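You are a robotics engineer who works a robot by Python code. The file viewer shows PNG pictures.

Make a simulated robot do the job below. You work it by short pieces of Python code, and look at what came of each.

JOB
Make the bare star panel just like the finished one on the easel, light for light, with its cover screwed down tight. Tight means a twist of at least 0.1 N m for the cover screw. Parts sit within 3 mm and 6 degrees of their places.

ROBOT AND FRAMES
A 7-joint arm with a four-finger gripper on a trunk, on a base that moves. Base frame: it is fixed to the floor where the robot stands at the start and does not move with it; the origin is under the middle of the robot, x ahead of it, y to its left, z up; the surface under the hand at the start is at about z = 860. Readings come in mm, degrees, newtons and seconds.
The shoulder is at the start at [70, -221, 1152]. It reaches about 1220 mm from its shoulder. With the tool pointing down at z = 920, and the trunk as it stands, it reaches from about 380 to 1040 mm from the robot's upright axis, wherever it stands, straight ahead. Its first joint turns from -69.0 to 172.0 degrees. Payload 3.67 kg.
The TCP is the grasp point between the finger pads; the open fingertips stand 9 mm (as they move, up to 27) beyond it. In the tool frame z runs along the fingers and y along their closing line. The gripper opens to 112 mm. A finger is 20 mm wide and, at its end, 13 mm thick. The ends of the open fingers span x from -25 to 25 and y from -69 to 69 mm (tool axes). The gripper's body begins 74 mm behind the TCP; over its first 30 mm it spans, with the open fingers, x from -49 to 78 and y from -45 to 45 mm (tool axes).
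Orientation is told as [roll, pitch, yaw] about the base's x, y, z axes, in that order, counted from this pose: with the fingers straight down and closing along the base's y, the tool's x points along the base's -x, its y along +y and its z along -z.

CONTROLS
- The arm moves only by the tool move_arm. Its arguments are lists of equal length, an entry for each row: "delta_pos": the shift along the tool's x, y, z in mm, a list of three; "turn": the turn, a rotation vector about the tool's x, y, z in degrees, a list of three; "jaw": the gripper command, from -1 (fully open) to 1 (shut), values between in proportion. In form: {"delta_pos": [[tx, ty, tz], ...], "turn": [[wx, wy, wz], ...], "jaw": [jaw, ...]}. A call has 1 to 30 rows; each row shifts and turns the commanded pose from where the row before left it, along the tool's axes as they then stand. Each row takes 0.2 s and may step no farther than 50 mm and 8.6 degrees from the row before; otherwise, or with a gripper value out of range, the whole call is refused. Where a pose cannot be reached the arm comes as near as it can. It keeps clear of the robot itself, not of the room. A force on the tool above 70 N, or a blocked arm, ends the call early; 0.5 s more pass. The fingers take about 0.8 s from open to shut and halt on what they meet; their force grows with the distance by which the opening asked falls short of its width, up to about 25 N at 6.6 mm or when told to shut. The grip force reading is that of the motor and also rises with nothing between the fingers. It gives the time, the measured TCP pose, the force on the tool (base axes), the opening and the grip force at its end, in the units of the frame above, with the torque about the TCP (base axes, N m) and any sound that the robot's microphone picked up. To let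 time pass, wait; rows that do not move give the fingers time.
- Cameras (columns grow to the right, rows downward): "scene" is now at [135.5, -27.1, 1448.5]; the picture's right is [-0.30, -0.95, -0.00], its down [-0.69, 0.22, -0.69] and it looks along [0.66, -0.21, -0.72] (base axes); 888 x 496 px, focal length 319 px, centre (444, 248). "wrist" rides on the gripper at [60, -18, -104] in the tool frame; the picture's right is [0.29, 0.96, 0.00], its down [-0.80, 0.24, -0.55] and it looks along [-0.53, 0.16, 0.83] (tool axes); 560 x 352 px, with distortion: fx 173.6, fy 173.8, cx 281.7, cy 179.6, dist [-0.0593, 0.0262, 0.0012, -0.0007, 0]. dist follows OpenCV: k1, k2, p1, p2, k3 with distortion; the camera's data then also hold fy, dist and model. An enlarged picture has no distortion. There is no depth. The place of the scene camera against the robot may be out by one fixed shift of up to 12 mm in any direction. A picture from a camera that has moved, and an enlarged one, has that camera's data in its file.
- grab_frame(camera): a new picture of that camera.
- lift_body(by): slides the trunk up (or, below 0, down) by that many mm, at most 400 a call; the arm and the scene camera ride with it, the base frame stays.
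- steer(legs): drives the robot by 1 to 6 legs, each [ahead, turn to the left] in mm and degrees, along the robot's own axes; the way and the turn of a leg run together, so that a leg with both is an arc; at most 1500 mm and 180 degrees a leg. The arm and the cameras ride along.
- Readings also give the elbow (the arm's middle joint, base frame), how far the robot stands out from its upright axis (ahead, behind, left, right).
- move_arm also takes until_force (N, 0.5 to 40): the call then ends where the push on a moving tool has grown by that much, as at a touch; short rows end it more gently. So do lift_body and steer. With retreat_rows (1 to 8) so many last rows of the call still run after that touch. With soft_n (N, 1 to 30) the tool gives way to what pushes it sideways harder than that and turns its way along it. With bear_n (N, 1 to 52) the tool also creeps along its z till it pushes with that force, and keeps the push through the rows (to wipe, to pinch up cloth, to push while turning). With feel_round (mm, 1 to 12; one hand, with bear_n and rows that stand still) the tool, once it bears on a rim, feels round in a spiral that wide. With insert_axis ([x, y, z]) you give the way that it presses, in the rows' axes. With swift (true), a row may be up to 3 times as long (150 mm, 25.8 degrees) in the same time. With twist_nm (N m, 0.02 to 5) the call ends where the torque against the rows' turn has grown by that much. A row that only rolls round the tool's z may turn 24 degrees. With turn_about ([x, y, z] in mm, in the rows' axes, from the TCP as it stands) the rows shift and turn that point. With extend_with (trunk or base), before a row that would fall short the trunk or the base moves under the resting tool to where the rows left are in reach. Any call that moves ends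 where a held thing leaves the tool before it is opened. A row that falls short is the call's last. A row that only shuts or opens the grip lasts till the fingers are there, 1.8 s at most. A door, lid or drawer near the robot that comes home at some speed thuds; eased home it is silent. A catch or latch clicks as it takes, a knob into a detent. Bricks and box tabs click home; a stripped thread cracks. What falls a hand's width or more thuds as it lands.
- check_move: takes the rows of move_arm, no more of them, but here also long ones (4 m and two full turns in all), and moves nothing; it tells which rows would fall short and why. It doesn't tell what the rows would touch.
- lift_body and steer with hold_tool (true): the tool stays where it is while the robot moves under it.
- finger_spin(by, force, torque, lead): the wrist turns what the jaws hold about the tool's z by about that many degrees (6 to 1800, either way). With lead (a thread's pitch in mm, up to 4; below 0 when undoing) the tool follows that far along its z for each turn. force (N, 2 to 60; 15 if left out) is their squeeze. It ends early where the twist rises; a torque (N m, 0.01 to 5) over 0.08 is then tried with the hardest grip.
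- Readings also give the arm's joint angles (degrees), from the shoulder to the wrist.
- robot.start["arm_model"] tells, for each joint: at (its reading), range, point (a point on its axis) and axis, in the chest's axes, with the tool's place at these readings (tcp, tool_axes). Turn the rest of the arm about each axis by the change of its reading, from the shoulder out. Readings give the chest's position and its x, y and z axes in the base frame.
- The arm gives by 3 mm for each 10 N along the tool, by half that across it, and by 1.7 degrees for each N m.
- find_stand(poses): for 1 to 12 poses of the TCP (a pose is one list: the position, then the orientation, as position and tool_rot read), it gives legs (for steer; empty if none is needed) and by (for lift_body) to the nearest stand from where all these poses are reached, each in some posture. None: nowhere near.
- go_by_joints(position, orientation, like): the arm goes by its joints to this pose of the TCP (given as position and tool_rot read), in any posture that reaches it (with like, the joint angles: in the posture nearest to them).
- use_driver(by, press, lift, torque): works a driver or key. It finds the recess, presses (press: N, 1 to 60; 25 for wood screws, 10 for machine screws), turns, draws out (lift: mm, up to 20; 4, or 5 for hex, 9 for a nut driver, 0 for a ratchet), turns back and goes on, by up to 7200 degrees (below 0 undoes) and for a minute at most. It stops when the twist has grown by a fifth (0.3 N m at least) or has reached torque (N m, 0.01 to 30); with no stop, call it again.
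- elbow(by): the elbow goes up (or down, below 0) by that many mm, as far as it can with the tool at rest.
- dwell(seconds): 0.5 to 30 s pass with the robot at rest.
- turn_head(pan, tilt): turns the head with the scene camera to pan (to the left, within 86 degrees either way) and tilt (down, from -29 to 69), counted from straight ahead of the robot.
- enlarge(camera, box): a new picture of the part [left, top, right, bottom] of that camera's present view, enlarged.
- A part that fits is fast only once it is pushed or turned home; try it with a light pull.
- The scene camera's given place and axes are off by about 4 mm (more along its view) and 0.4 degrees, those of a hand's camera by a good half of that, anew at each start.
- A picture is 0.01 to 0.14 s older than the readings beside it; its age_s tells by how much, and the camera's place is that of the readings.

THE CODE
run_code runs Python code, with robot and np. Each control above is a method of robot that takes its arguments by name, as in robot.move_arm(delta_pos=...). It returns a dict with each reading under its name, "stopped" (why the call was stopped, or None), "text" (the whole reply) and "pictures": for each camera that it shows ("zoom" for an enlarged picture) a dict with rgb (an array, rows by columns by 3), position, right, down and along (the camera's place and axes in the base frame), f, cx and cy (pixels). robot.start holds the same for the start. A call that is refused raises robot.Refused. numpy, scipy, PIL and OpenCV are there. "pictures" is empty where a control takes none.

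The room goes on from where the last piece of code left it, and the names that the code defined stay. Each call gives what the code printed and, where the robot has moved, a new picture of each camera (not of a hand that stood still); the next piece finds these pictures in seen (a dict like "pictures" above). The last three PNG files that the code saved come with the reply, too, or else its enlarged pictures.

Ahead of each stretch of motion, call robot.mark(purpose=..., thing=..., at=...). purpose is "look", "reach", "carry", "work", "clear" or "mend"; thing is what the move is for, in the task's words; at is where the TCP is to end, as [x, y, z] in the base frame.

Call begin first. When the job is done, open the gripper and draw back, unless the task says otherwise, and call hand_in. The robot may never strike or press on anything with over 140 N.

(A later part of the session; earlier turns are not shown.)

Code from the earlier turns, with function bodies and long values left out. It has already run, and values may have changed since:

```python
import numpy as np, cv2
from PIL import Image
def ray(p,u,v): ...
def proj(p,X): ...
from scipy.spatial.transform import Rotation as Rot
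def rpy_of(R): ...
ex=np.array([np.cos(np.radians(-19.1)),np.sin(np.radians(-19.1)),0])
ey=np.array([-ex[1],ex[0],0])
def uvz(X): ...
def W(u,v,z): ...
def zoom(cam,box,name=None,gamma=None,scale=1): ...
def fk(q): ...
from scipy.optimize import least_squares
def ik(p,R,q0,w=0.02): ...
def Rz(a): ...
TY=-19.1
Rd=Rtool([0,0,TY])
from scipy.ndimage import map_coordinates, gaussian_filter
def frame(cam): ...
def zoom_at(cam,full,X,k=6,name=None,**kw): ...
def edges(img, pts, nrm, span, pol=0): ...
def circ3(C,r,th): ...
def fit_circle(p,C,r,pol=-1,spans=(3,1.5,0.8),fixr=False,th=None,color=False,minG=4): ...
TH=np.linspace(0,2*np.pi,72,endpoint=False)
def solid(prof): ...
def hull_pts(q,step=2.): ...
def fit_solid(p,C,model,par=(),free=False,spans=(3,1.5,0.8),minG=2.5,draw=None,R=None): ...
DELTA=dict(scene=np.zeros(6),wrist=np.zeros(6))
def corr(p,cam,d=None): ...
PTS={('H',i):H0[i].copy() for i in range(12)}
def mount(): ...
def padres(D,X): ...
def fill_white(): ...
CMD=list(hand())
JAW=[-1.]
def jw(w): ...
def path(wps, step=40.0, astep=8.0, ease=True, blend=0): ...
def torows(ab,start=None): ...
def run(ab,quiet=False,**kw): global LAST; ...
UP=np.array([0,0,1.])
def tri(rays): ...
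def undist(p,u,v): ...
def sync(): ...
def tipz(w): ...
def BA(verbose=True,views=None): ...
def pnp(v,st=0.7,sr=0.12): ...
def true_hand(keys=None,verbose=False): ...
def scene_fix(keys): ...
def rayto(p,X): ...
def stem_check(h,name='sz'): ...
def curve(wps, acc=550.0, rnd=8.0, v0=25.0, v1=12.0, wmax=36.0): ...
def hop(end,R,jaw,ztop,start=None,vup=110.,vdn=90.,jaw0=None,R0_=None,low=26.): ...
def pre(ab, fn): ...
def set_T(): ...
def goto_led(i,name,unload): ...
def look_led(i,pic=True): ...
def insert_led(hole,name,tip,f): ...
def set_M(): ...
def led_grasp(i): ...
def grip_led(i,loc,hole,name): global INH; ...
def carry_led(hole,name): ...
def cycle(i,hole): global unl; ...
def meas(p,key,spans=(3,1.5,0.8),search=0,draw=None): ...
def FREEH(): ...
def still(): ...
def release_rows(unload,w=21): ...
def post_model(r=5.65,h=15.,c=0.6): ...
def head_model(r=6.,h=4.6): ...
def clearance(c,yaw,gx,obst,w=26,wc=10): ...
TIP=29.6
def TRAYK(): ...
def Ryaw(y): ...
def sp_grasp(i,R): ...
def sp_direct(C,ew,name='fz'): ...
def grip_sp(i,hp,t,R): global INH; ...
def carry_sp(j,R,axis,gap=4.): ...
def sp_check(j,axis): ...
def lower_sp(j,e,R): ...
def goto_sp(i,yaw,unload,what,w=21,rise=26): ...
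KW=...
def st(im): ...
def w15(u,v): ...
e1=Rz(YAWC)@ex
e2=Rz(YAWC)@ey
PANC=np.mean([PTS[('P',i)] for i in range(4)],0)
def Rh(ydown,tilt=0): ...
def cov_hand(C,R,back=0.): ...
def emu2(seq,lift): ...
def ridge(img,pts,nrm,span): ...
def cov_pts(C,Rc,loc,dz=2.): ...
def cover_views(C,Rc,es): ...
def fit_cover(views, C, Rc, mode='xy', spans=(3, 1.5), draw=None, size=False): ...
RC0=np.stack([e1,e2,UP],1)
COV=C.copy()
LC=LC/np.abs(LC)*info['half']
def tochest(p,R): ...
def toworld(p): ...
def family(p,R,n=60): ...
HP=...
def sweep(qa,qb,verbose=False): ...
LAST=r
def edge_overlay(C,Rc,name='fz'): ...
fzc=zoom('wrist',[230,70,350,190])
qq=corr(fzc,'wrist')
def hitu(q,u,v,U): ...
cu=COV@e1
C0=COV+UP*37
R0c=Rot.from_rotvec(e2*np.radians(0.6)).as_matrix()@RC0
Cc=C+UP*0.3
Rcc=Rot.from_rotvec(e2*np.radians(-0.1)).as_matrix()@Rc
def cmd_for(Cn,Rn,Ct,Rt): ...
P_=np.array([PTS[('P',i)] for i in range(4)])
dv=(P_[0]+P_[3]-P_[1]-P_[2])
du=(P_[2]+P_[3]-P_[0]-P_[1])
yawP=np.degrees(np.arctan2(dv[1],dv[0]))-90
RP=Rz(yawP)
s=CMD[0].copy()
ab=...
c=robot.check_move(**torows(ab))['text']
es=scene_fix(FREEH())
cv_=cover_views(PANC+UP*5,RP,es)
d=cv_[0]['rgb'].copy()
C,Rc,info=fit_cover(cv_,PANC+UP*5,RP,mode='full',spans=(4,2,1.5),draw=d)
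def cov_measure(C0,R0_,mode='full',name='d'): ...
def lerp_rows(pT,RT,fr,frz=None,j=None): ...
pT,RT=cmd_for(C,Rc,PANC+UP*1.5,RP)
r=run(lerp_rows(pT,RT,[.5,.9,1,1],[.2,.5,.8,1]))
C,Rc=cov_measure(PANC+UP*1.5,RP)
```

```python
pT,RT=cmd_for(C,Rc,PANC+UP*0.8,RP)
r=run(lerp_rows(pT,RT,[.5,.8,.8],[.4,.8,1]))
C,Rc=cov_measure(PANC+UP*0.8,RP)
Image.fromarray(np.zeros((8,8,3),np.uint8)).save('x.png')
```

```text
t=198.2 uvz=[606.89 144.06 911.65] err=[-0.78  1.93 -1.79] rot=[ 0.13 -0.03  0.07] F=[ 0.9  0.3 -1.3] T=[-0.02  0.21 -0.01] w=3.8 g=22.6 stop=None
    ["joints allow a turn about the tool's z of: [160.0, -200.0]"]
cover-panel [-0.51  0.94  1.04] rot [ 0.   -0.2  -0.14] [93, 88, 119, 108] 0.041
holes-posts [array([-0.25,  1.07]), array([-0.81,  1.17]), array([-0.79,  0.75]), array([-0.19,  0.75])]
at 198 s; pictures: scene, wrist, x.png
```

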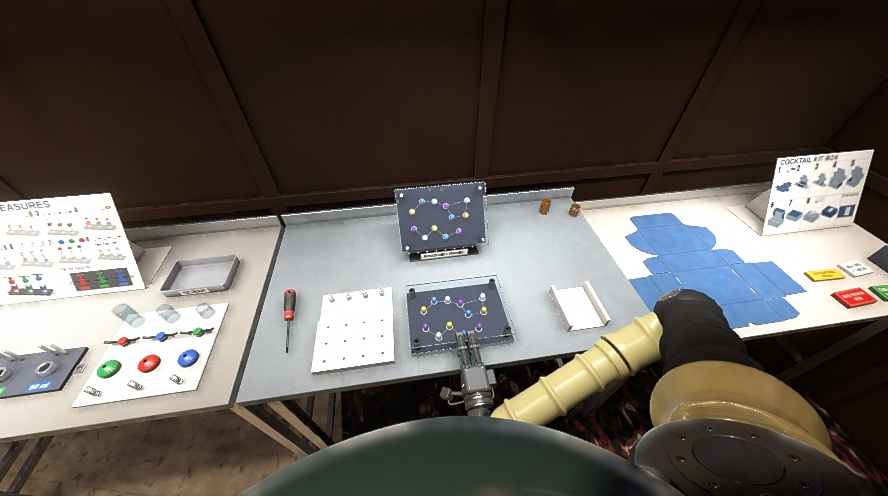

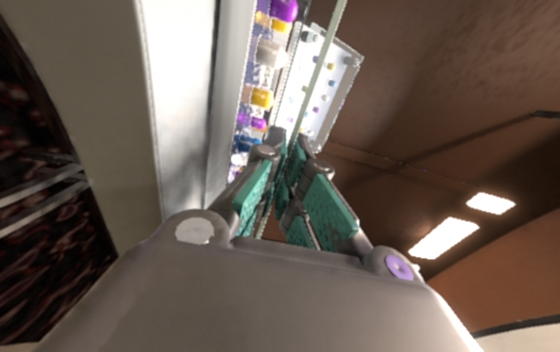

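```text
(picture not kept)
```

```python
pT,RT=cmd_for(C,Rc,PANC+UP*0.4,RP)
s=CMD[0].copy(); rv=Rot.from_matrix(RT@CMD[1].T).as_rotvec(); Rn=Rot.from_rotvec(rv*0.5).as_matrix()@CMD[1]
pn=s+0.15*ex-0.40*ey-0.45*UP
r=run(lerp_rows(pn,Rn,[.6,1]))
C,Rc=cov_measure(PANC+UP*0.4,RP)
Image.fromarray(np.zeros((8,8,3),np.uint8)).save('x.png')
```

```text
t=198.7 uvz=[605.49 140.97 911.65] err=[-2.33 -0.76 -1.35] rot=[ 0.13 -0.01 -0.11] F=[ 0.1  1.1 -2.9] T=[-0.01  0.23  0.01] w=3.8 g=22.7 stop=None
    ["joints allow a turn about the tool's z of: [160.0, -200.0]"]
cover-panel [-9.01 -1.12 14.92] rot [ 0.04  1.5  -0.06] [95, 0, 119, 108] 0.051
holes-posts [array([-8.88, -1.09]), array([-9.11, -0.99]), array([-9.15, -1.19]), array([-8.88, -1.19])]
at 199 s; pictures: scene, wrist, x.png
```

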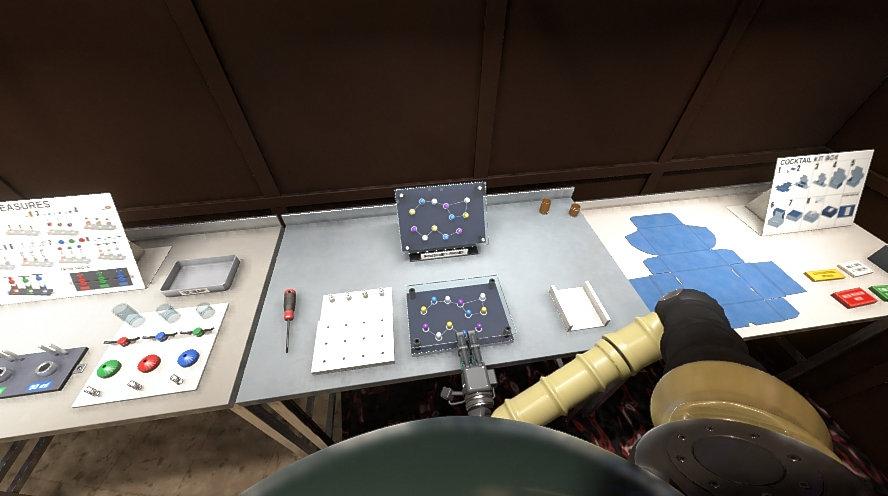

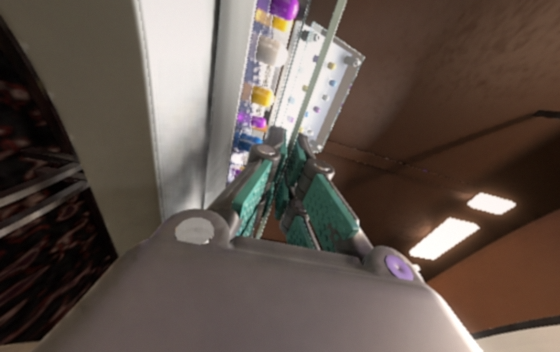

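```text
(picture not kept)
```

```python
es=scene_fix(FREEH()); cv_=cover_views(PANC,RP,es)
for z in (0.5,):
    C,Rc,info=fit_cover(cv_,PANC+UP*z,RP,mode='xy',spans=(5,3,2)); print(uvz(C-PANC),np.degrees(Rot.from_matrix(Rc@RP.T).as_rotvec()),info)
    C,Rc,info=fit_cover(cv_,C,Rc,mode='full',spans=(2,2)); print(uvz(C-PANC),uvz(np.degrees(Rot.from_matrix(Rc@RP.T).as_rotvec())),info)
def corners_pic(name='cc'):
    fs=corr(frame('scene'),'scene'); ims=[]
    for j in range(4):
        X=P_[j]+UP*19; p=zoom_at('scene',fs,X,16); c=proj(corr(p,'scene'),X).astype(int); im=p['rgb'][c[1]-110:c[1]+130,c[0]-120:c[0]+120]
        ims.append(cv2.resize((255*(im/255.)**0.6).astype(np.uint8),None,fx=1.7,fy=1.7))
    Image.fromarray(np.vstack([np.hstack([ims[3],ims[2]]),np.hstack([ims[0],ims[1]])])).save(name+'.png')
corners_pic()
```

```text
[-0.176 -0.496  0.5  ] [ 0.     0.    -0.123] {'n': [94, 6, 85, 108], 'tot': 298, 'rms': 0.13313312616753903, 'half': array([100.203, 140.365])}
[-1.521 -0.585  2.819] [-0.02   0.102 -0.111] {'n': [94, 0, 119, 108], 'tot': 321, 'rms': 0.050798852244627435, 'half': array([100.203, 140.365])}
at 199 s; pictures: cc.png
```

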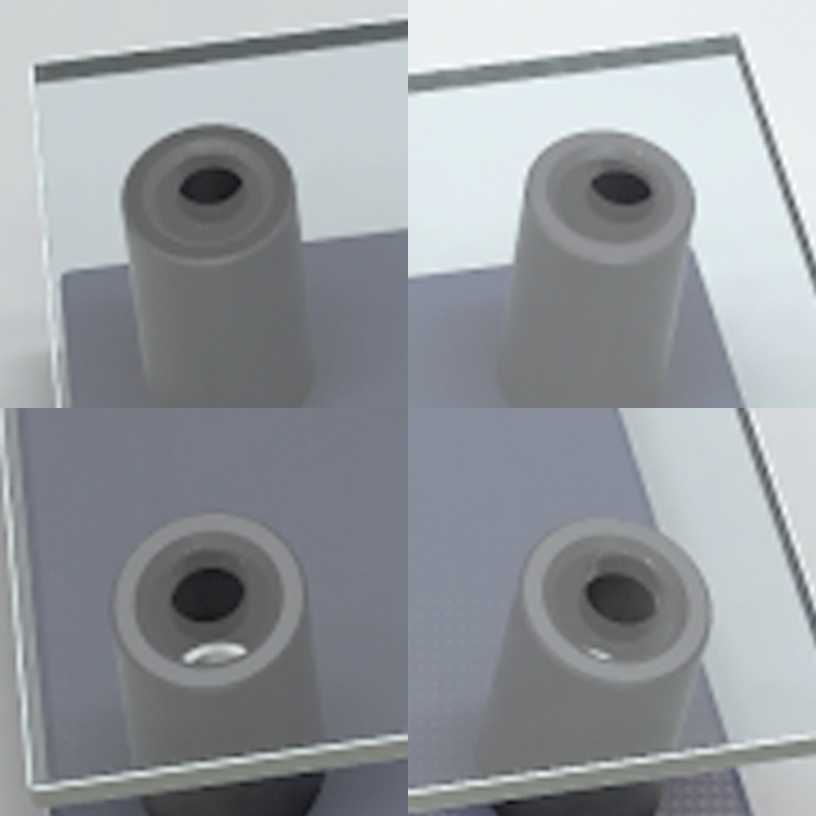

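```python
def hole_offsets(z,js=range(4),verbose=True):
    es=scene_fix(FREEH()); fs=corr(frame('scene'),'scene'); out={}
    for j in js:
        X=np.r_[P_[j][:2],z]; q=corr(zoom_at('scene',fs,X,12),'scene',DELTA['scene']+es); img=gaussian_filter(q['rgb'].astype(float).mean(2),0.8)
        g=np.arange(-6,6.01,0.1); U,V=np.meshgrid(g,g,indexing='ij'); Xs=X+U[...,None]*ex+V[...,None]*ey; a=proj(q,Xs)
        v=map_coordinates(img,[a[...,1],a[...,0]],order=1); inside=np.hypot(U,V)<5.8
        lo=np.percentile(v[inside],8); hi=np.percentile(v[inside],65); m=((v<(lo+hi)/2)&inside).astype(np.uint8)
        n,lab,stt,cen=cv2.connectedComponentsWithStats(m); k=1+np.argmax(stt[1:,4]); m=lab==k
        out[j]=np.array([U[m].mean(),V[m].mean()])
        if verbose: print(j,out[j].round(2),'area',round(m.sum()*0.01,1),end=' | ')
    if verbose: print('mean',np.mean(list(out.values()),0).round(2))
    return out
o=hole_offsets(PANC[2]+0.5)
Image.fromarray(np.zeros((8,8,3),np.uint8)).save('x.png')
```

```text
0 [-0.3  -0.26] area 32.6 | 1 [-0.59 -0.38] area 30.3 | 2 [-0.65 -0.73] area 26.5 | 3 [-0.22 -0.55] area 27.5 | mean [-0.44 -0.48]
at 199 s; pictures: x.png
```

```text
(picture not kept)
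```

```python
s=CMD[0].copy(); Rn=Rz(0.06)@CMD[1]
r=run(lerp_rows(s+0.15*ex+0.05*ey-1.1*UP,Rn,[.5,1,1,1]))
o=hole_offsets(PANC[2])
Image.fromarray(np.zeros((8,8,3),np.uint8)).save('x.png')
```

```text
t=199.6 uvz=[606.9  141.81 911.45] err=[-1.07  0.03 -0.45] rot=[ 0.17 -0.32 -0.16] F=[0.4 0.4 4.5] T=[-0.03  0.16 -0.02] w=3.8 g=23.2 stop=None
    ['mean force: [-0.34, 0.33, 4.07]', "joints allow a turn about the tool's z of: [160.0, -200.0]"]
0 [0.37 0.11] area 33.0 | 1 [-0.25 -0.02] area 30.6 | 2 [ 0.16 -0.7 ] area 26.5 | 3 [ 0.71 -0.22] area 28.1 | mean [ 0.25 -0.21]
at 200 s; pictures: scene, wrist, x.png
```

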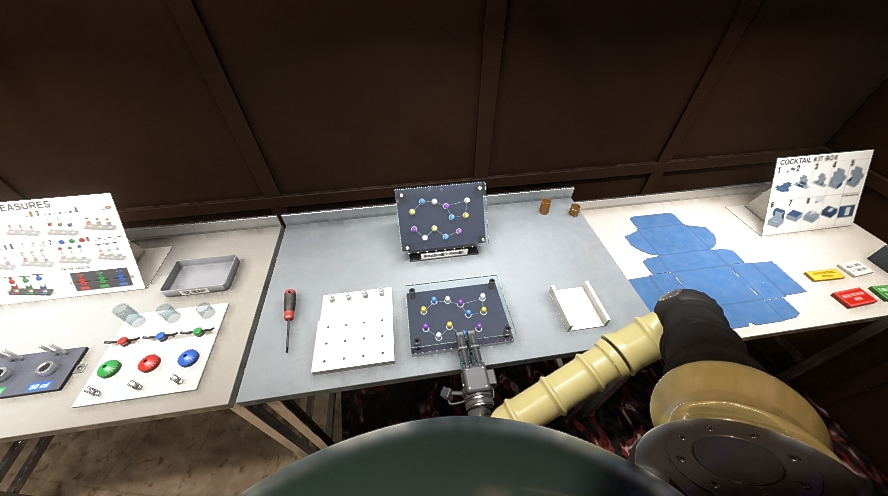

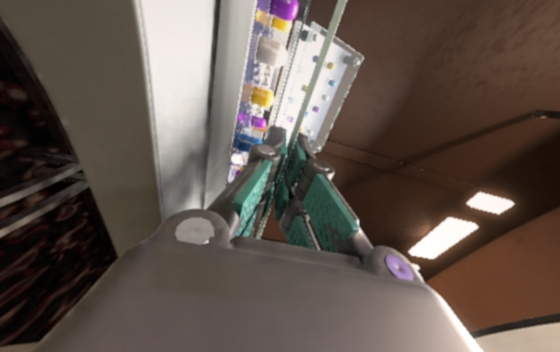

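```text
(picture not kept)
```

```python
s=CMD[0].copy(); Rl=Rh(False)
robot.mark(purpose='clear',thing='cover',at=[float(x) for x in s-e1*40])
r=run([(s,CMD[1],jw(11.5))])
ab=lerp_rows(s-e1*40+UP*0.3,Rl,[.04,.14,.3,.5,.72,.9,1])
r=run(ab,until_force=4)
o=hole_offsets(PANC[2]); print(still(),r['joint angles'])
corners_pic()
```

```text
t=200.7 uvz=[608.37 142.18 914.74] err=[0.39 0.4  2.84] rot=[ 0.14 -0.02 -0.16] F=[-0.4 -0.1  0.1] T=[0.05 0.02 0.01] w=12.0 g=0.0 stop=None
    ['mean force: [-0.06, -0.24, -0.41]', "joints allow a turn about the tool's z of: [160.0, -200.0]"]
t=203.0 uvz=[567.6  142.35 910.42] err=[-0.38  0.81 -1.78] rot=[ 0.16 -0.17  0.09] F=[ 0.6 -0.3  0.3] T=[ 0.03 -0.01  0.03] w=12.0 g=0.1 stop=None
    ["joints allow a turn about the tool's z of: [160.0, -190.0]"]
0 [ 1.14 -0.14] area 32.6 | 1 [ 0.4  -0.28] area 30.3 | 2 [ 0.58 -0.92] area 26.3 | 3 [ 1.39 -0.63] area 27.8 | mean [ 0.88 -0.49]
panel [0.01 0.09] tray [-0.11 -0.  ]
True [35.9, 50.9, 70.7, 127.9, -64.4, 103.7, 18.5]
at 203 s; pictures: scene, wrist, cc.png
```

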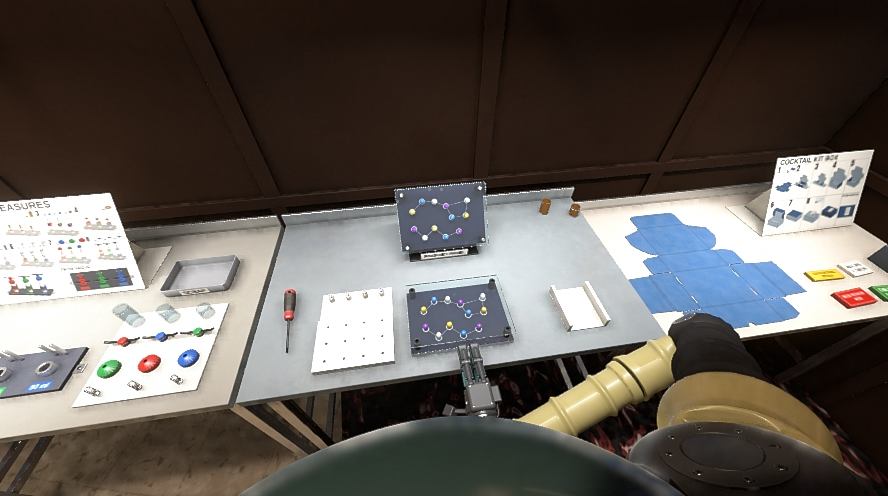

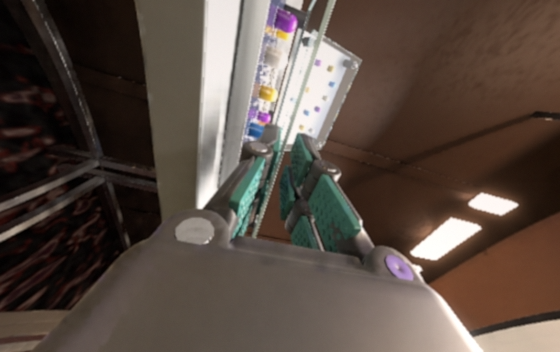

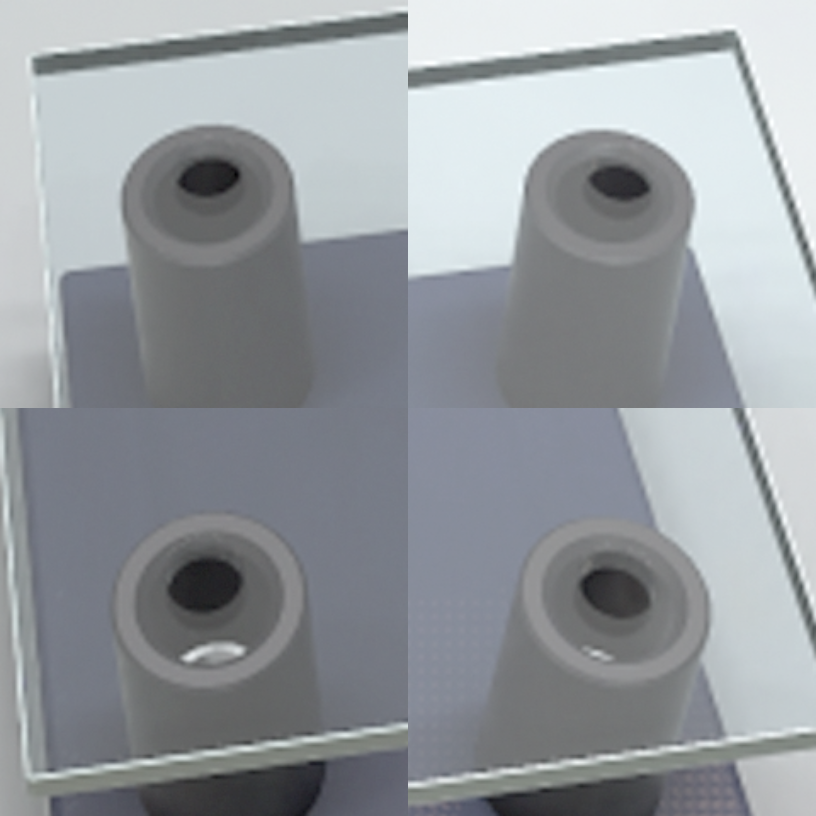

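```python
qnow=np.array(LAST['joint angles']); CH=np.array(LAST['chest position']); CHR=np.array(LAST['chest axes']).T
def sweep2(qa,qb,verbose=False):
    m=9e9
    for t in np.linspace(0,1,41):
        p,Rr,pts,_=fk(qa+(qb-qa)*t); U=np.array([uvz(x) for x in toworld(p)+HP@(CHR@Rr).T])
        d1=np.hypot(np.maximum(562-U[:,0],0),np.maximum(U[:,2]-862,0)); d2=np.hypot(np.maximum(605-U[:,0],0),np.maximum(U[:,2]-915,0)); d3=np.hypot(np.maximum(915-U[:,0],0),np.maximum(U[:,2]-1105,0))+np.maximum(U[:,1]-300,0)
        c=min(d1.min(),d2.min(),d3.min())
        if t>0: m=min(m,c)
        if verbose and round(t*40)%4==0: print(round(t,1),'tip',U[:8:2].mean(0).round(0),'clear',round(c),'wrist',uvz(toworld(pts[5])).round(0),'elbow',uvz(toworld(pts[3])).round(0))
    return m
K=PTS[('K',3)]; print(uvz(K))
for up in (0,60,100):
    qa,e=ik(*tochest(CMD[0]+UP*up-e1*min(up,10),CMD[1]),qnow,w=0.05)
    for zt in (990,1050,1100):
      for q0 in ([110,10,30,100,-50,-30,60],[90,25,45,100,-70,-45,60]):
        qT,e2_=ik(*tochest(np.r_[K[:2],zt],Rd),np.array(q0,float),w=0.05); print(up,zt,qa.round(0),qT.round(0),round(e2_,2),round(sweep2(qa,qT)))
```

```text
[823.776 363.041 892.365]
0 990 [ 36.  51.  71. 128. -64. 104.  18.] [117.   4.  28.  96. -51. -35.  64.] 0.01 0
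0 990 [ 36.  51.  71. 128. -64. 104.  18.] [107.  17.  46.  96. -74. -51.  76.] 0.02 0
0 1050 [ 36.  51.  71. 128. -64. 104.  18.] [121.   6.  30.  98. -49. -39.  63.] 0.01 0
0 1050 [ 36.  51.  71. 128. -64. 104.  18.] [111.  18.  48.  98. -71. -54.  75.] 0.01 0
0 1100 [ 36.  51.  71. 128. -64. 104.  18.] [125.   8.  32.  99. -47. -43.  62.] 0.01 0
0 1100 [ 36.  51.  71. 128. -64. 104.  18.] [114.  20.  50.  99. -69. -57.  74.] 0.01 0
60 990 [ 38.  53.  71. 136. -64. 105.  13.] [117.   4.  28.  96. -51. -35.  64.] 0.01 0
60 990 [ 38.  53.  71. 136. -64. 105.  13.] [107.  17.  46.  96. -74. -51.  76.] 0.02 0
60 1050 [ 38.  53.  71. 136. -64. 105.  13.] [121.   6.  30.  98. -49. -39.  63.] 0.01 0
60 1050 [ 38.  53.  71. 136. -64. 105.  13.] [111.  18.  48.  98. -71. -54.  75.] 0.01 0
60 1100 [ 38.  53.  71. 136. -64. 105.  13.] [125.   8.  32.  99. -47. -43.  62.] 0.01 0
60 1100 [ 38.  53.  71. 136. -64. 105.  13.] [114.  20.  50.  99. -69. -57.  74.] 0.01 21
100 990 [ 39.  55.  72. 140. -63. 106.  10.] [117.   4.  28.  96. -51. -35.  64.] 0.01 0
100 990 [ 39.  55.  72. 140. -63. 106.  10.] [107.  17.  46.  96. -74. -51.  76.] 0.02 0
100 1050 [ 39.  55.  72. 140. -63. 106.  10.] [121.   6.  30.  98. -49. -39.  63.] 0.01 0
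100 1050 [ 39.  55.  72. 140. -63. 106.  10.] [111.  18.  48.  98. -71. -54.  75.] 0.01 2
100 1100 [ 39.  55.  72. 140. -63. 106.  10.] [125.   8.  32.  99. -47. -43.  62.] 0.01 7
100 1100 [ 39.  55.  72. 140. -63. 106.  10.] [114.  20.  50.  99. -69. -57.  74.] 0.01 34
at 203 s; pictures: none, as the robot has not moved
```

```python
qa,e=ik(*tochest(CMD[0]+UP*100-e1*10,CMD[1]),qnow,w=0.05); qT,_=ik(*tochest(np.r_[K[:2],1100],Rd),np.array([90,25,45,100,-70,-45,60.]),w=0.05); sweep2(qa,qT,True)
best=[]
for du_,dv_,up in [(0,0,100),(-10,0,120),(0,100,110),(0,200,120),(20,200,150),(40,220,180),(0,220,60)]:
    qa,e=ik(*tochest(CMD[0]+UP*up+e1*du_+e2*dv_,CMD[1]),qnow,w=0.05)
    if e>0.5: print(du_,dv_,up,'no',e); continue
    for uT,zt in ((760,1050),(760,1100),(800,1080),(800,1130)):
      for q0 in ([90,25,45,100,-70,-45,60],[75,35,55,105,-80,-55,60]):
        qT,e2_=ik(*tochest(W(uT,363,zt),Rd),np.array(q0,float),w=0.05); best.append((round(sweep2(qa,qT)),du_,dv_,up,uT,zt,qa.round(0),qT.round(0)))
for b in sorted(best,key=lambda b:-b[0])[:25]: print(b)
```

```text
0.0 tip [ 588.  142. 1012.] clear 71 wrist [ 336.  140. 1012.] elbow [ 452. -314. 1122.]
0.1 tip [ 623.  241. 1020.] clear 75 wrist [ 384.  163. 1003.] elbow [ 497. -286. 1134.]
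0.2 tip [ 638.  333. 1027.] clear 57 wrist [ 435.  186. 1001.] elbow [ 541. -257. 1154.]
0.3 tip [ 640.  410. 1028.] clear 56 wrist [ 489.  210. 1007.] elbow [ 582. -228. 1184.]
0.4 tip [ 636.  468. 1019.] clear 60 wrist [ 544.  234. 1022.] elbow [ 619. -197. 1222.]
0.5 tip [ 635.  502. 1003.] clear 60 wrist [ 599.  257. 1047.] elbow [ 650. -167. 1268.]
0.6 tip [646. 512. 984.] clear 43 wrist [ 652.  280. 1082.] elbow [ 673. -137. 1321.]
0.7 tip [673. 499. 972.] clear 34 wrist [ 704.  303. 1126.] elbow [ 688. -107. 1379.]
0.8 tip [715. 466. 977.] clear 44 wrist [ 751.  324. 1182.] elbow [ 694.  -78. 1441.]
0.9 tip [ 769.  418. 1008.] clear 83 wrist [ 791.  344. 1247.] elbow [ 689.  -49. 1505.]
1.0 tip [ 824.  363. 1070.] clear 99 wrist [ 824.  363. 1321.] elbow [ 675.  -22. 1568.]
(121, 40, 220, 180, 800, 1130, array([ 46.,  26.,  84., 133., -51., 114., -10.]), array([106.,  27.,  66., 103., -79., -71.,  80.]))
(110, 20, 200, 150, 800, 1130, array([ 43.,  28.,  81., 133., -54., 114.,  -7.]), array([106.,  27.,  66., 103., -79., -71.,  80.]))
(108, 40, 220, 180, 800, 1130, array([ 46.,  26.,  84., 133., -51., 114., -10.]), array([117.,  21.,  51., 103., -68., -58.,  76.]))
(105, 40, 220, 180, 760, 1100, array([ 46.,  26.,  84., 133., -51., 114., -10.]), array([104.,  27.,  65., 108., -83., -69.,  85.]))
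(99, 0, 200, 120, 800, 1130, array([ 40.,  28.,  79., 131., -58., 114.,  -6.]), array([106.,  27.,  66., 103., -79., -71.,  80.]))
(97, 20, 200, 150, 800, 1130, array([ 43.,  28.,  81., 133., -54., 114.,  -7.]), array([117.,  21.,  51., 103., -68., -58.,  76.]))
(96, 20, 200, 150, 760, 1100, array([ 43.,  28.,  81., 133., -54., 114.,  -7.]), array([104.,  27.,  65., 108., -83., -69.,  85.]))
(94, 40, 220, 180, 760, 1100, array([ 46.,  26.,  84., 133., -51., 114., -10.]), array([117.,  20.,  49., 108., -71., -55.,  81.]))
(87, 0, 100, 110, 800, 1130, array([ 40.,  41.,  76., 137., -60., 111.,   1.]), array([106.,  27.,  66., 103., -79., -71.,  80.]))
(86, 0, 200, 120, 760, 1100, array([ 40.,  28.,  79., 131., -58., 114.,  -6.]), array([104.,  27.,  65., 108., -83., -69.,  85.]))
(85, 0, 200, 120, 800, 1130, array([ 40.,  28.,  79., 131., -58., 114.,  -6.]), array([117.,  21.,  51., 103., -68., -58.,  76.]))
(85, 20, 200, 150, 760, 1100, array([ 43.,  28.,  81., 133., -54., 114.,  -7.]), array([117.,  20.,  49., 108., -71., -55.,  81.]))
(83, 40, 220, 180, 800, 1080, array([ 46.,  26.,  84., 133., -51., 114., -10.]), array([103.,  26.,  64., 102., -82., -68.,  80.]))
(79, 0, 100, 110, 760, 1100, array([ 40.,  41.,  76., 137., -60., 111.,   1.]), array([104.,  27.,  65., 108., -83., -69.,  85.]))
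(78, -10, 0, 120, 800, 1130, array([ 40.,  55.,  72., 143., -63., 106.,   8.]), array([106.,  27.,  66., 103., -79., -71.,  80.]))
(77, 0, 100, 110, 800, 1130, array([ 40.,  41.,  76., 137., -60., 111.,   1.]), array([117.,  21.,  51., 103., -68., -58.,  76.]))
(76, 0, 200, 120, 760, 1100, array([ 40.,  28.,  79., 131., -58., 114.,  -6.]), array([117.,  20.,  49., 108., -71., -55.,  81.]))
(73, 20, 200, 150, 800, 1080, array([ 43.,  28.,  81., 133., -54., 114.,  -7.]), array([103.,  26.,  64., 102., -82., -68.,  80.]))
(71, 40, 220, 180, 800, 1080, array([ 46.,  26.,  84., 133., -51., 114., -10.]), array([114.,  19.,  49., 102., -71., -55.,  77.]))
(70, -10, 0, 120, 760, 1100, array([ 40.,  55.,  72., 143., -63., 106.,   8.]), array([104.,  27.,  65., 108., -83., -69.,  85.]))
(70, 0, 100, 110, 760, 1100, array([ 40.,  41.,  76., 137., -60., 111.,   1.]), array([117.,  20.,  49., 108., -71., -55.,  81.]))
(68, 0, 0, 100, 760, 1100, array([ 40.,  55.,  72., 140., -62., 105.,  10.]), array([104.,  27.,  65., 108., -83., -69.,  85.]))
(68, 0, 0, 100, 800, 1130, array([ 40.,  55.,  72., 140., -62., 105.,  10.]), array([106.,  27.,  66., 103., -79., -71.,  80.]))
(68, -10, 0, 120, 800, 1130, array([ 40.,  55.,  72., 143., -63., 106.,   8.]), array([117.,  21.,  51., 103., -68., -58.,  76.]))
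(65, 40, 220, 180, 760, 1050, array([ 46.,  26.,  84., 133., -51., 114., -10.]), array([101.,  27.,  63., 107., -86., -67.,  86.]))
at 203 s; pictures: none, as the robot has not moved
```

```python
CAM=frame('scene')['position']
def camyaw(X): d=uvz(CAM-X); return (np.degrees(np.arctan2(d[1],d[0]))%360)-180
K=PTS[('K',3)]; R=Ryaw(camyaw(K)); print(camyaw(K))
robot.mark(purpose='reach',thing='cover screw',at=[float(x) for x in K+UP*25])
s=CMD[0].copy(); ab=curve([(s+UP*35-e1*2+e2*15,CMD[1],jw(14),120),(s+UP*110+e2*100,CMD[1],jw(20),200)],v1=30)
c=robot.check_move(**torows(ab))['text']; assert 'every row' in c,c
r=run(ab); qa=np.array(r['joint angles']); print(qa)
A=W(765,363,1100); qT,e_=ik(*tochest(A,R),np.array([117,20,49,108,-71,-55,71.]),w=0.05); cl=sweep2(qa,qT); print(qT.round(0),e_,cl); assert cl>50 and e_<0.5
r=robot.go_by_joints(position=[float(x) for x in A],orientation=[float(x) for x in rpy_of(R)],like=[float(x) for x in qT]); LAST=r; print(r['stopped'],r['joint angles'])
CMD[0],CMD[1]=A.copy(),R.copy(); assert r['stopped'] is None
hov=np.r_[K[:2],K[2]+2.3+6+TIP]
ab=curve([(hov+UP*45,R,jw(20),200),(hov,R,jw(20),80)],rnd=14); c=robot.check_move(**torows(ab))['text']; assert 'every row' in c,c
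r=run(ab); print(r['joint angles'])
def TRAYK(): return [('T',i) for i in range(12)]
hp,hR,ew=true_hand(TRAYK()+FREEH(),verbose=True); print('screw in hand',(hR.T@(K-hp)).round(2),'cmd-true',uvz(CMD[0]-hp).round(2),uvz(np.degrees(Rot.from_matrix(hR@R.T).as_rotvec())).round(2))
fz=zoom('wrist',[240,115,330,195],'fz',gamma=0.7,scale=1.5)
sz=zoom_at('scene',corr(frame('scene'),'scene'),K,14,'sz',gamma=0.7); o=hole_offsets(PANC[2])
```

```text
10.347069773989404
t=204.9 uvz=[ 566.14  241.76 1022.35] err=[-1.22  0.22  0.16] rot=[ 0.01 -0.1  -0.22] F=[-0.2 -0.3 -0.1] T=[ 0.02 -0.03  0.  ] w=19.7 g=0.1 stop=None
    ["joints allow a turn about the tool's z of: [180.0, -170.0]"]
[ 30.3  41.5  85.8 136.9 -63.3 103.9  -3.4]
[117.  20.  49. 107. -71. -55.  70.] 0.000810999020468521 68.19754666233564
None [119.2, 17.7, 45.5, 107.0, -67.5, -51.5, 68.5]
t=213.7 uvz=[823.85 363.61 930.03] err=[ 0.07  0.57 -0.24] rot=[ 0.14 -0.08 -0.  ] F=[-0.1 -0.   0.4] T=[-0.02  0.02 -0.01] w=19.7 g=0.0 stop=None
    ["joints allow a turn about the tool's z of: [170.0, -240.0]"]
[104.2, 13.1, 41.0, 93.2, -73.6, -44.8, 65.4]
pnp n 5 rms 0.017 shift [-0.174 -0.281  0.285]
screw in hand [ 0.02 -0.39 37.95] cmd-true [ 0.1  -0.29 -0.05] [ 0.15 -0.08  0.07]
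0 [ 1.03 -0.02] area 32.7 | 1 [ 0.3 -0.2] area 30.6 | 2 [ 0.6  -0.94] area 25.9 | 3 [ 1.27 -0.53] area 27.6 | mean [ 0.8  -0.43]
at 214 s; pictures: scene, wrist, fz.png, sz.png
```

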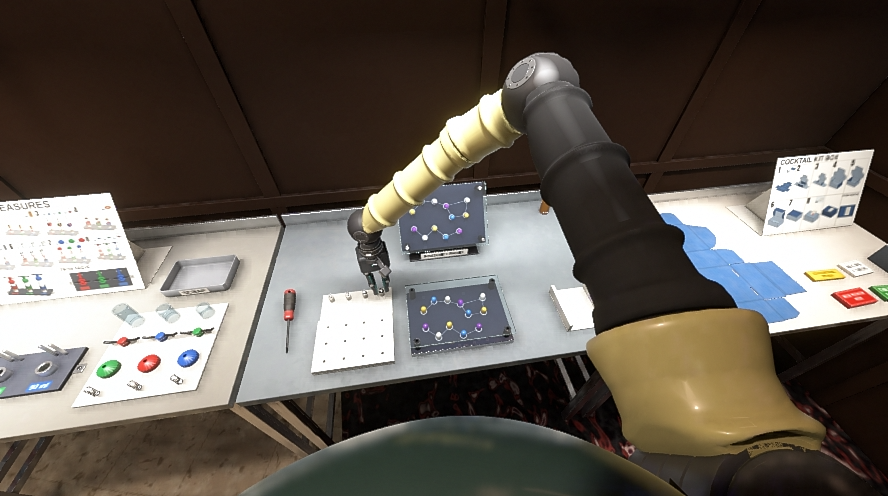

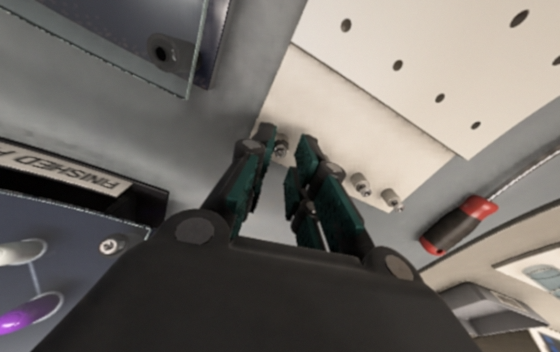

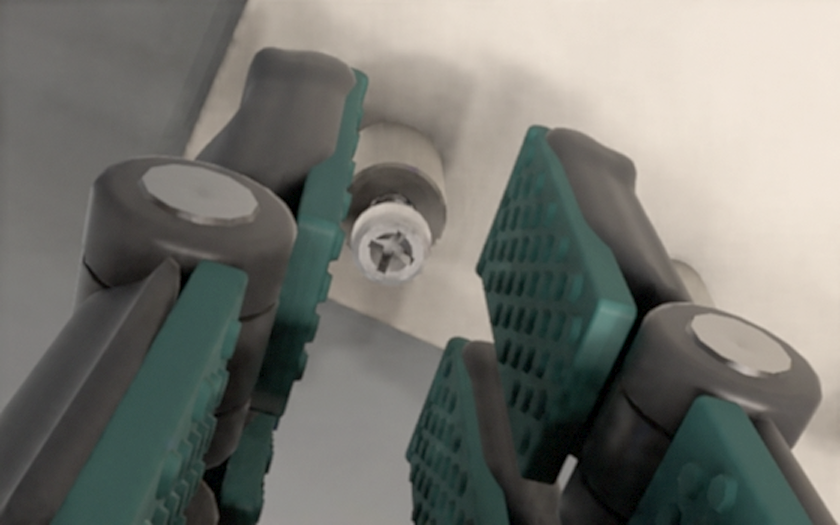

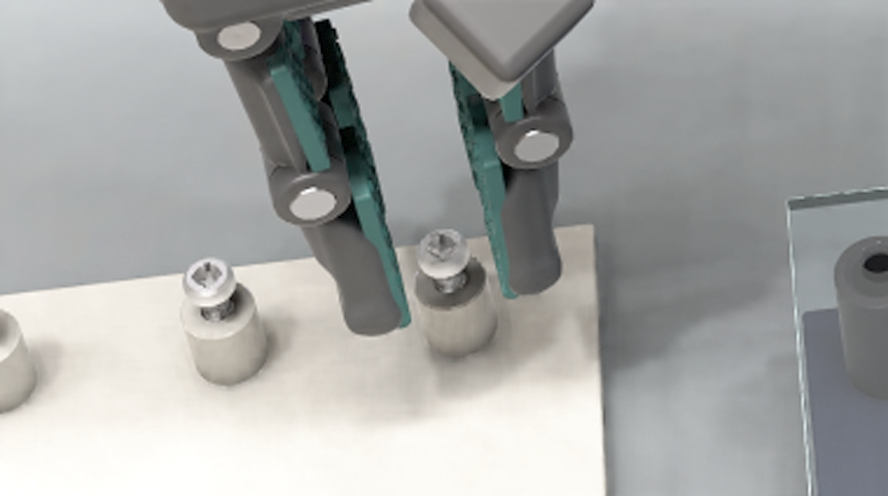

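```python
es=scene_fix(FREEH()); qs=corr(sz,'scene',DELTA['scene']+es); qw=corr(fz,'wrist',DELTA['wrist']+ew); q3=KW[1]
X,res=tri([ray(qw,*w15(392,256)),ray(q3,*w15(409,272)),ray(qs,442,248)]); print('top centre',uvz(X),res)
for q in (q3,qw):
    f=fit_circle(q,X,4.7,pol=0,spans=(.6,.4)); print(uvz(f['C']),f['r'],f['inl'])
    d=q['rgb'].copy(); f=fit_solid(q,X-UP*2.3,head_model,(6,4.6),free=True,spans=(.8,.5,.4),draw=d); print(uvz(f['C']),f['par'],f['inl'])
im=cv2.resize(q3['rgb'],None,fx=3,fy=3,interpolation=cv2.INTER_CUBIC)
for r_,z,col in((4.7,0,(255,0,0)),(6,-1.3,(0,255,0)),(6,-4.6,(0,0,255))):
    for a in proj(q3,circ3(X+UP*z,r_,TH)): cv2.circle(im,(int(a[0]*3+1.5),int(a[1]*3+1.5)),1,col,-1)
Image.fromarray(im[300:800,620:1300]).save('d.png')
```

```text
top centre [824.066 363.546 892.921] [0.68, 0.29, 0.63]
[824.613 363.427 892.921] 4.608582618181319 0.7444444444444445
[823.797 363.529 890.621] [5.356 6.09 ] 0.7
[824.021 363.727 892.921] 4.389164421327639 0.6444444444444445
[824.274 363.828 890.621] [5.538 2.997] 0.6352941176470588
at 214 s; pictures: d.png
```

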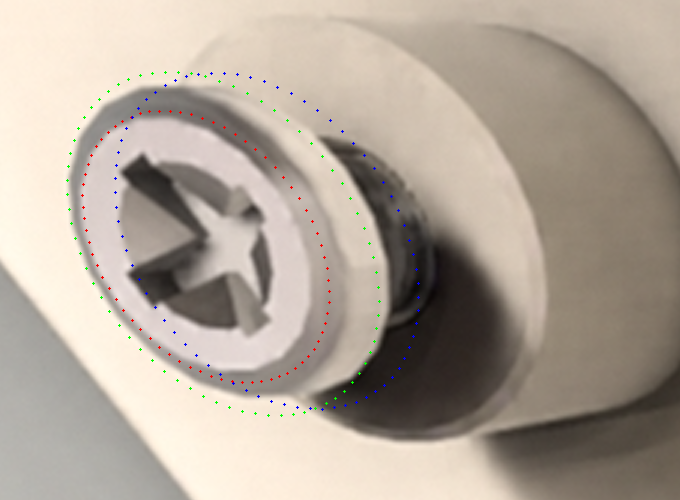

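```python
def hm(r,h,c): return solid([(r,-h),(r,-c),(r-c*0.35,-c*0.45),(r-c*1.05,0)])
def joint_fit(views,X,par,model,spans=(.9,.6,.4,.4),freez=True):
    x=np.r_[X,par]
    for sp_ in spans:
        ob=[]
        for q in views:
            img=gaussian_filter(q['rgb'].astype(float),(0.7,0.7,0)); sc=q['f']/((x[:3]-q['position'])@q['along'])
            pts,n=hull_pts(proj(q,x[:3]+model(*x[3:]))); e,g=edges(img,pts,n,max(2,sp_*sc)); ok=g>2; ob.append((q,e[ok],n[ok],sc))
        def f(y): return np.concatenate([((e*n).sum(1)-(n@proj(q,y[:3]+model(*y[3:])).T).max(1))/sc for q,e,n,sc in ob]+[(y[3:]-par)*0.3])
        s=least_squares(f,x,loss='cauchy',f_scale=0.1); x=s.x
    return x,(np.abs(s.fun)<0.2).mean()
x,inl=joint_fit([q3,qw,qs],X+UP*0.6,np.array([5.5,4,1.1]),hm); print(uvz(x[:3]),x[3:],inl); HEAD=x[3:]
ims=[]
for q in (q3,qw,qs):
    k=4 if q is q3 else 6; c=proj(q,x[:3]-UP*2); hw=int(330/k/1.2)
    im=cv2.resize(q['rgb'],None,fx=k,fy=k,interpolation=cv2.INTER_CUBIC)
    for a in hull_pts(proj(q,x[:3]+hm(*x[3:])),2)[0]: cv2.circle(im,(int((a[0]+.5)*k),int((a[1]+.5)*k)),1,(255,0,0),-1)
    c=(c*k).astype(int); ims.append(im[c[1]-240:c[1]+240,c[0]-220:c[0]+220])
Image.fromarray(np.hstack(ims)).save('d.png')
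```

```text
[824.529 363.206 892.423] [5.422 4.046 0.966] 0.8771929824561403
at 214 s; pictures: d.png
```

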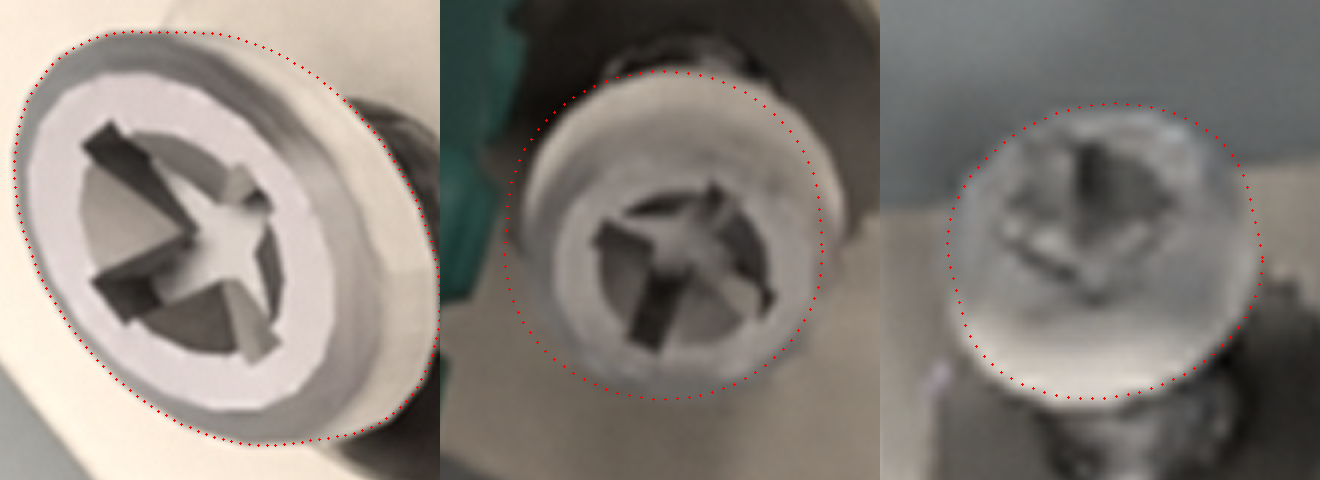

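```python
ZK=892.6; f=fit_solid(qw,np.r_[x[:2],ZK],hm,HEAD,spans=(1,.6,.4)); loc=hR.T@(f['C']-hp); print('direct',loc,f['inl'])
Kt=np.r_[x[:2],ZK]; loc2=hR.T@(Kt-hp); print('joint',loc2)
want=np.array([0.1,-0.1,28.3-1.0-4.0]); d=hR@(np.array([0.5*(loc[0]+loc2[0]),loc[1],loc[2]])-want); d=d*[0.7,0.7,1]; p0=CMD[0].copy(); print(uvz(d))
r=run([(p0+d*[a,a,b],R,jw(w)) for a,b,w in((.8,.15,19),(1,.45,18),(1,.8,17),(1,1,16))])
hp,hR,ew=true_hand(TRAYK()+FREEH(),verbose=True)
fz=zoom('wrist',[240,115,330,195],'fz',gamma=0.7,scale=1.5); qw=corr(fz,'wrist',DELTA['wrist']+ew)
f=fit_solid(qw,Kt,hm,HEAD,spans=(1,.6,.4)); print('direct',hR.T@(f['C']-hp),f['inl'],'map',hR.T@(Kt-hp))
sz=zoom_at('scene',corr(frame('scene'),'scene'),K,18,'sz',gamma=0.7)
```

```text
direct [-0.38   0.221 37.715] 0.5465116279069767
joint [-0.748 -0.363 37.714]
[  0.431   0.332 -14.413]
t=214.8 uvz=[823.46 363.01 915.16] err=[-0.75 -0.36 -0.69] rot=[ 0.07  0.05 -0.01] F=[-0.8  0.1 -0.3] T=[ 0.02  0.03 -0.03] w=16.9 g=0.1 stop=None
    ["joints allow a turn about the tool's z of: [180.0, -240.0]"]
pnp n 4 rms 0.009 shift [ 0.747  0.505 -0.161]
direct [ 0.062  0.222 22.405] 0.7553191489361702 map [-0.254 -0.405 22.403]
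at 215 s; pictures: scene, wrist, fz.png, sz.png
```

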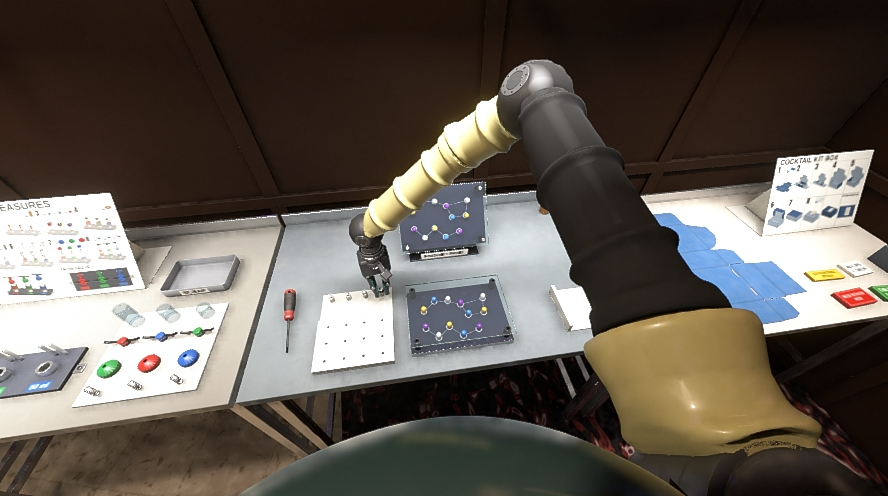

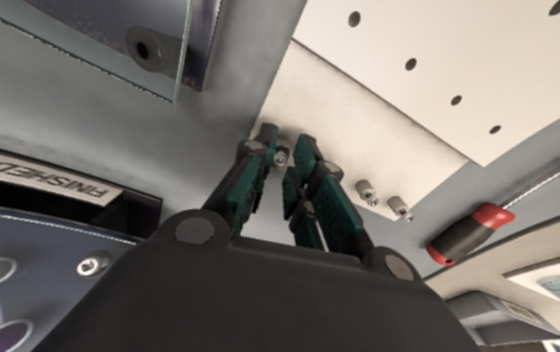

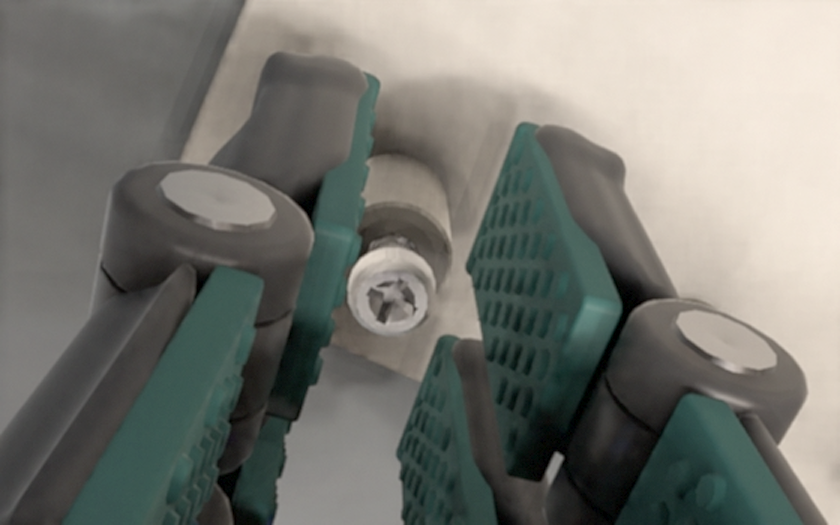

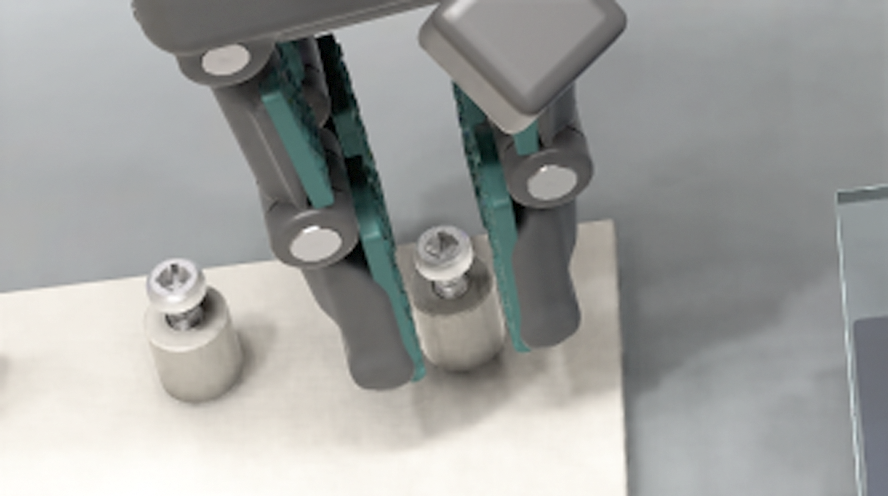

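```python
p0=CMD[0].copy()
r=run([(p0,R,1.),(p0,R,1.)])
fz=zoom('wrist',[240,115,330,195],'fz',gamma=0.6,scale=1.5)
sz=zoom_at('scene',corr(frame('scene'),'scene'),K,18,'sz',gamma=0.7)
```

```text
t=215.6 uvz=[823.67 361.93 916.33] err=[-0.53 -1.45  0.48] rot=[ 0.2  -0.06  0.04] F=[-0.3  0.1  0.2] T=[0.03 0.01 0.02] w=0.1 g=18.7 stop=None
    ['mean force: [-0.12, 0.11, 0.17]', "joints allow a turn about the tool's z of: [180.0, -240.0]"]
at 216 s; pictures: scene, wrist, fz.png, sz.png
```

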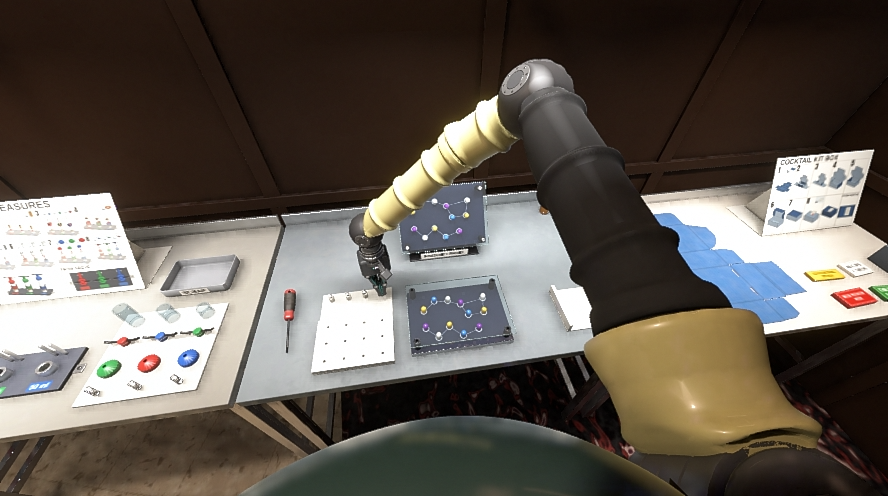

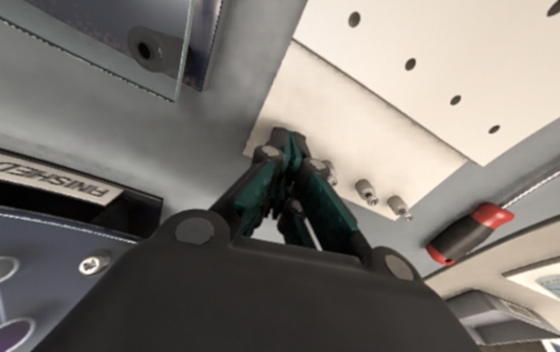

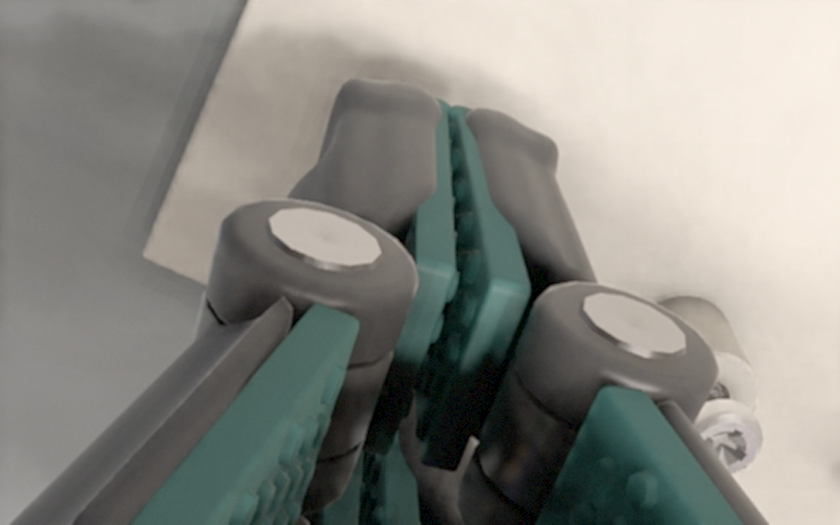

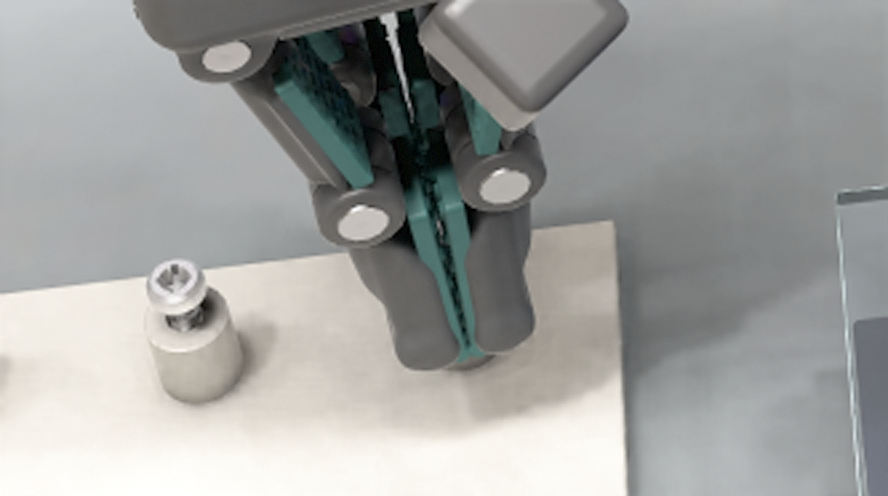

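```python
robot.mark(purpose='mend',thing='cover screw',at=[float(x) for x in CMD[0]-R@np.array([11.,0,0])])
p0=CMD[0].copy(); KX=11.
r=run([(p0,R,jw(17))],quiet=True)
d=-R@np.array([KX-0.4,0,0])+UP*0.2
r=run([(p0+d*a,R,jw(17)) for a in (.2,.55,.85,1)])
def head_look(Kt,keys=None,name='fz'):
    hp,hR,ew=true_hand(keys or TRAYK()+FREEH(),verbose=True)
    fz=zoom('wrist',[245,110,330,180],name,gamma=0.7,scale=1.5); qw=corr(fz,'wrist',DELTA['wrist']+ew)
    f=fit_solid(qw,Kt,hm,HEAD,spans=(1.6,1,.6,.4)); loc=hR.T@(f['C']-hp); print('direct',loc.round(2),round(f['inl'],2),'map',(hR.T@(Kt-hp)).round(2),'cmd-true',uvz(CMD[0]-hp).round(2))
    return hp,hR,loc
hp,hR,loc=head_look(Kt)
sz=zoom_at('scene',corr(frame('scene'),'scene'),K,18,'sz',gamma=0.7)
```

```text
t=217.2 uvz=[826.18 363.97 915.41] err=[-8.46 -1.31 -0.64] rot=[-0.08  0.76  0.13] F=[-18.4  -3.5   0. ] T=[-0.11  0.41 -0.01] w=17.2 g=0.0 stop=None
    ["joints allow a turn about the tool's z of: [170.0, -230.0]"]
pnp n 4 rms 0.013 shift [0.819 0.595 0.619]
direct [ 2.25 -0.12 23.46] 0.53 map [ 2.38 -0.94 23.46] cmd-true [7.64 0.71 0.02]
at 217 s; pictures: scene, wrist, fz.png, sz.png
```

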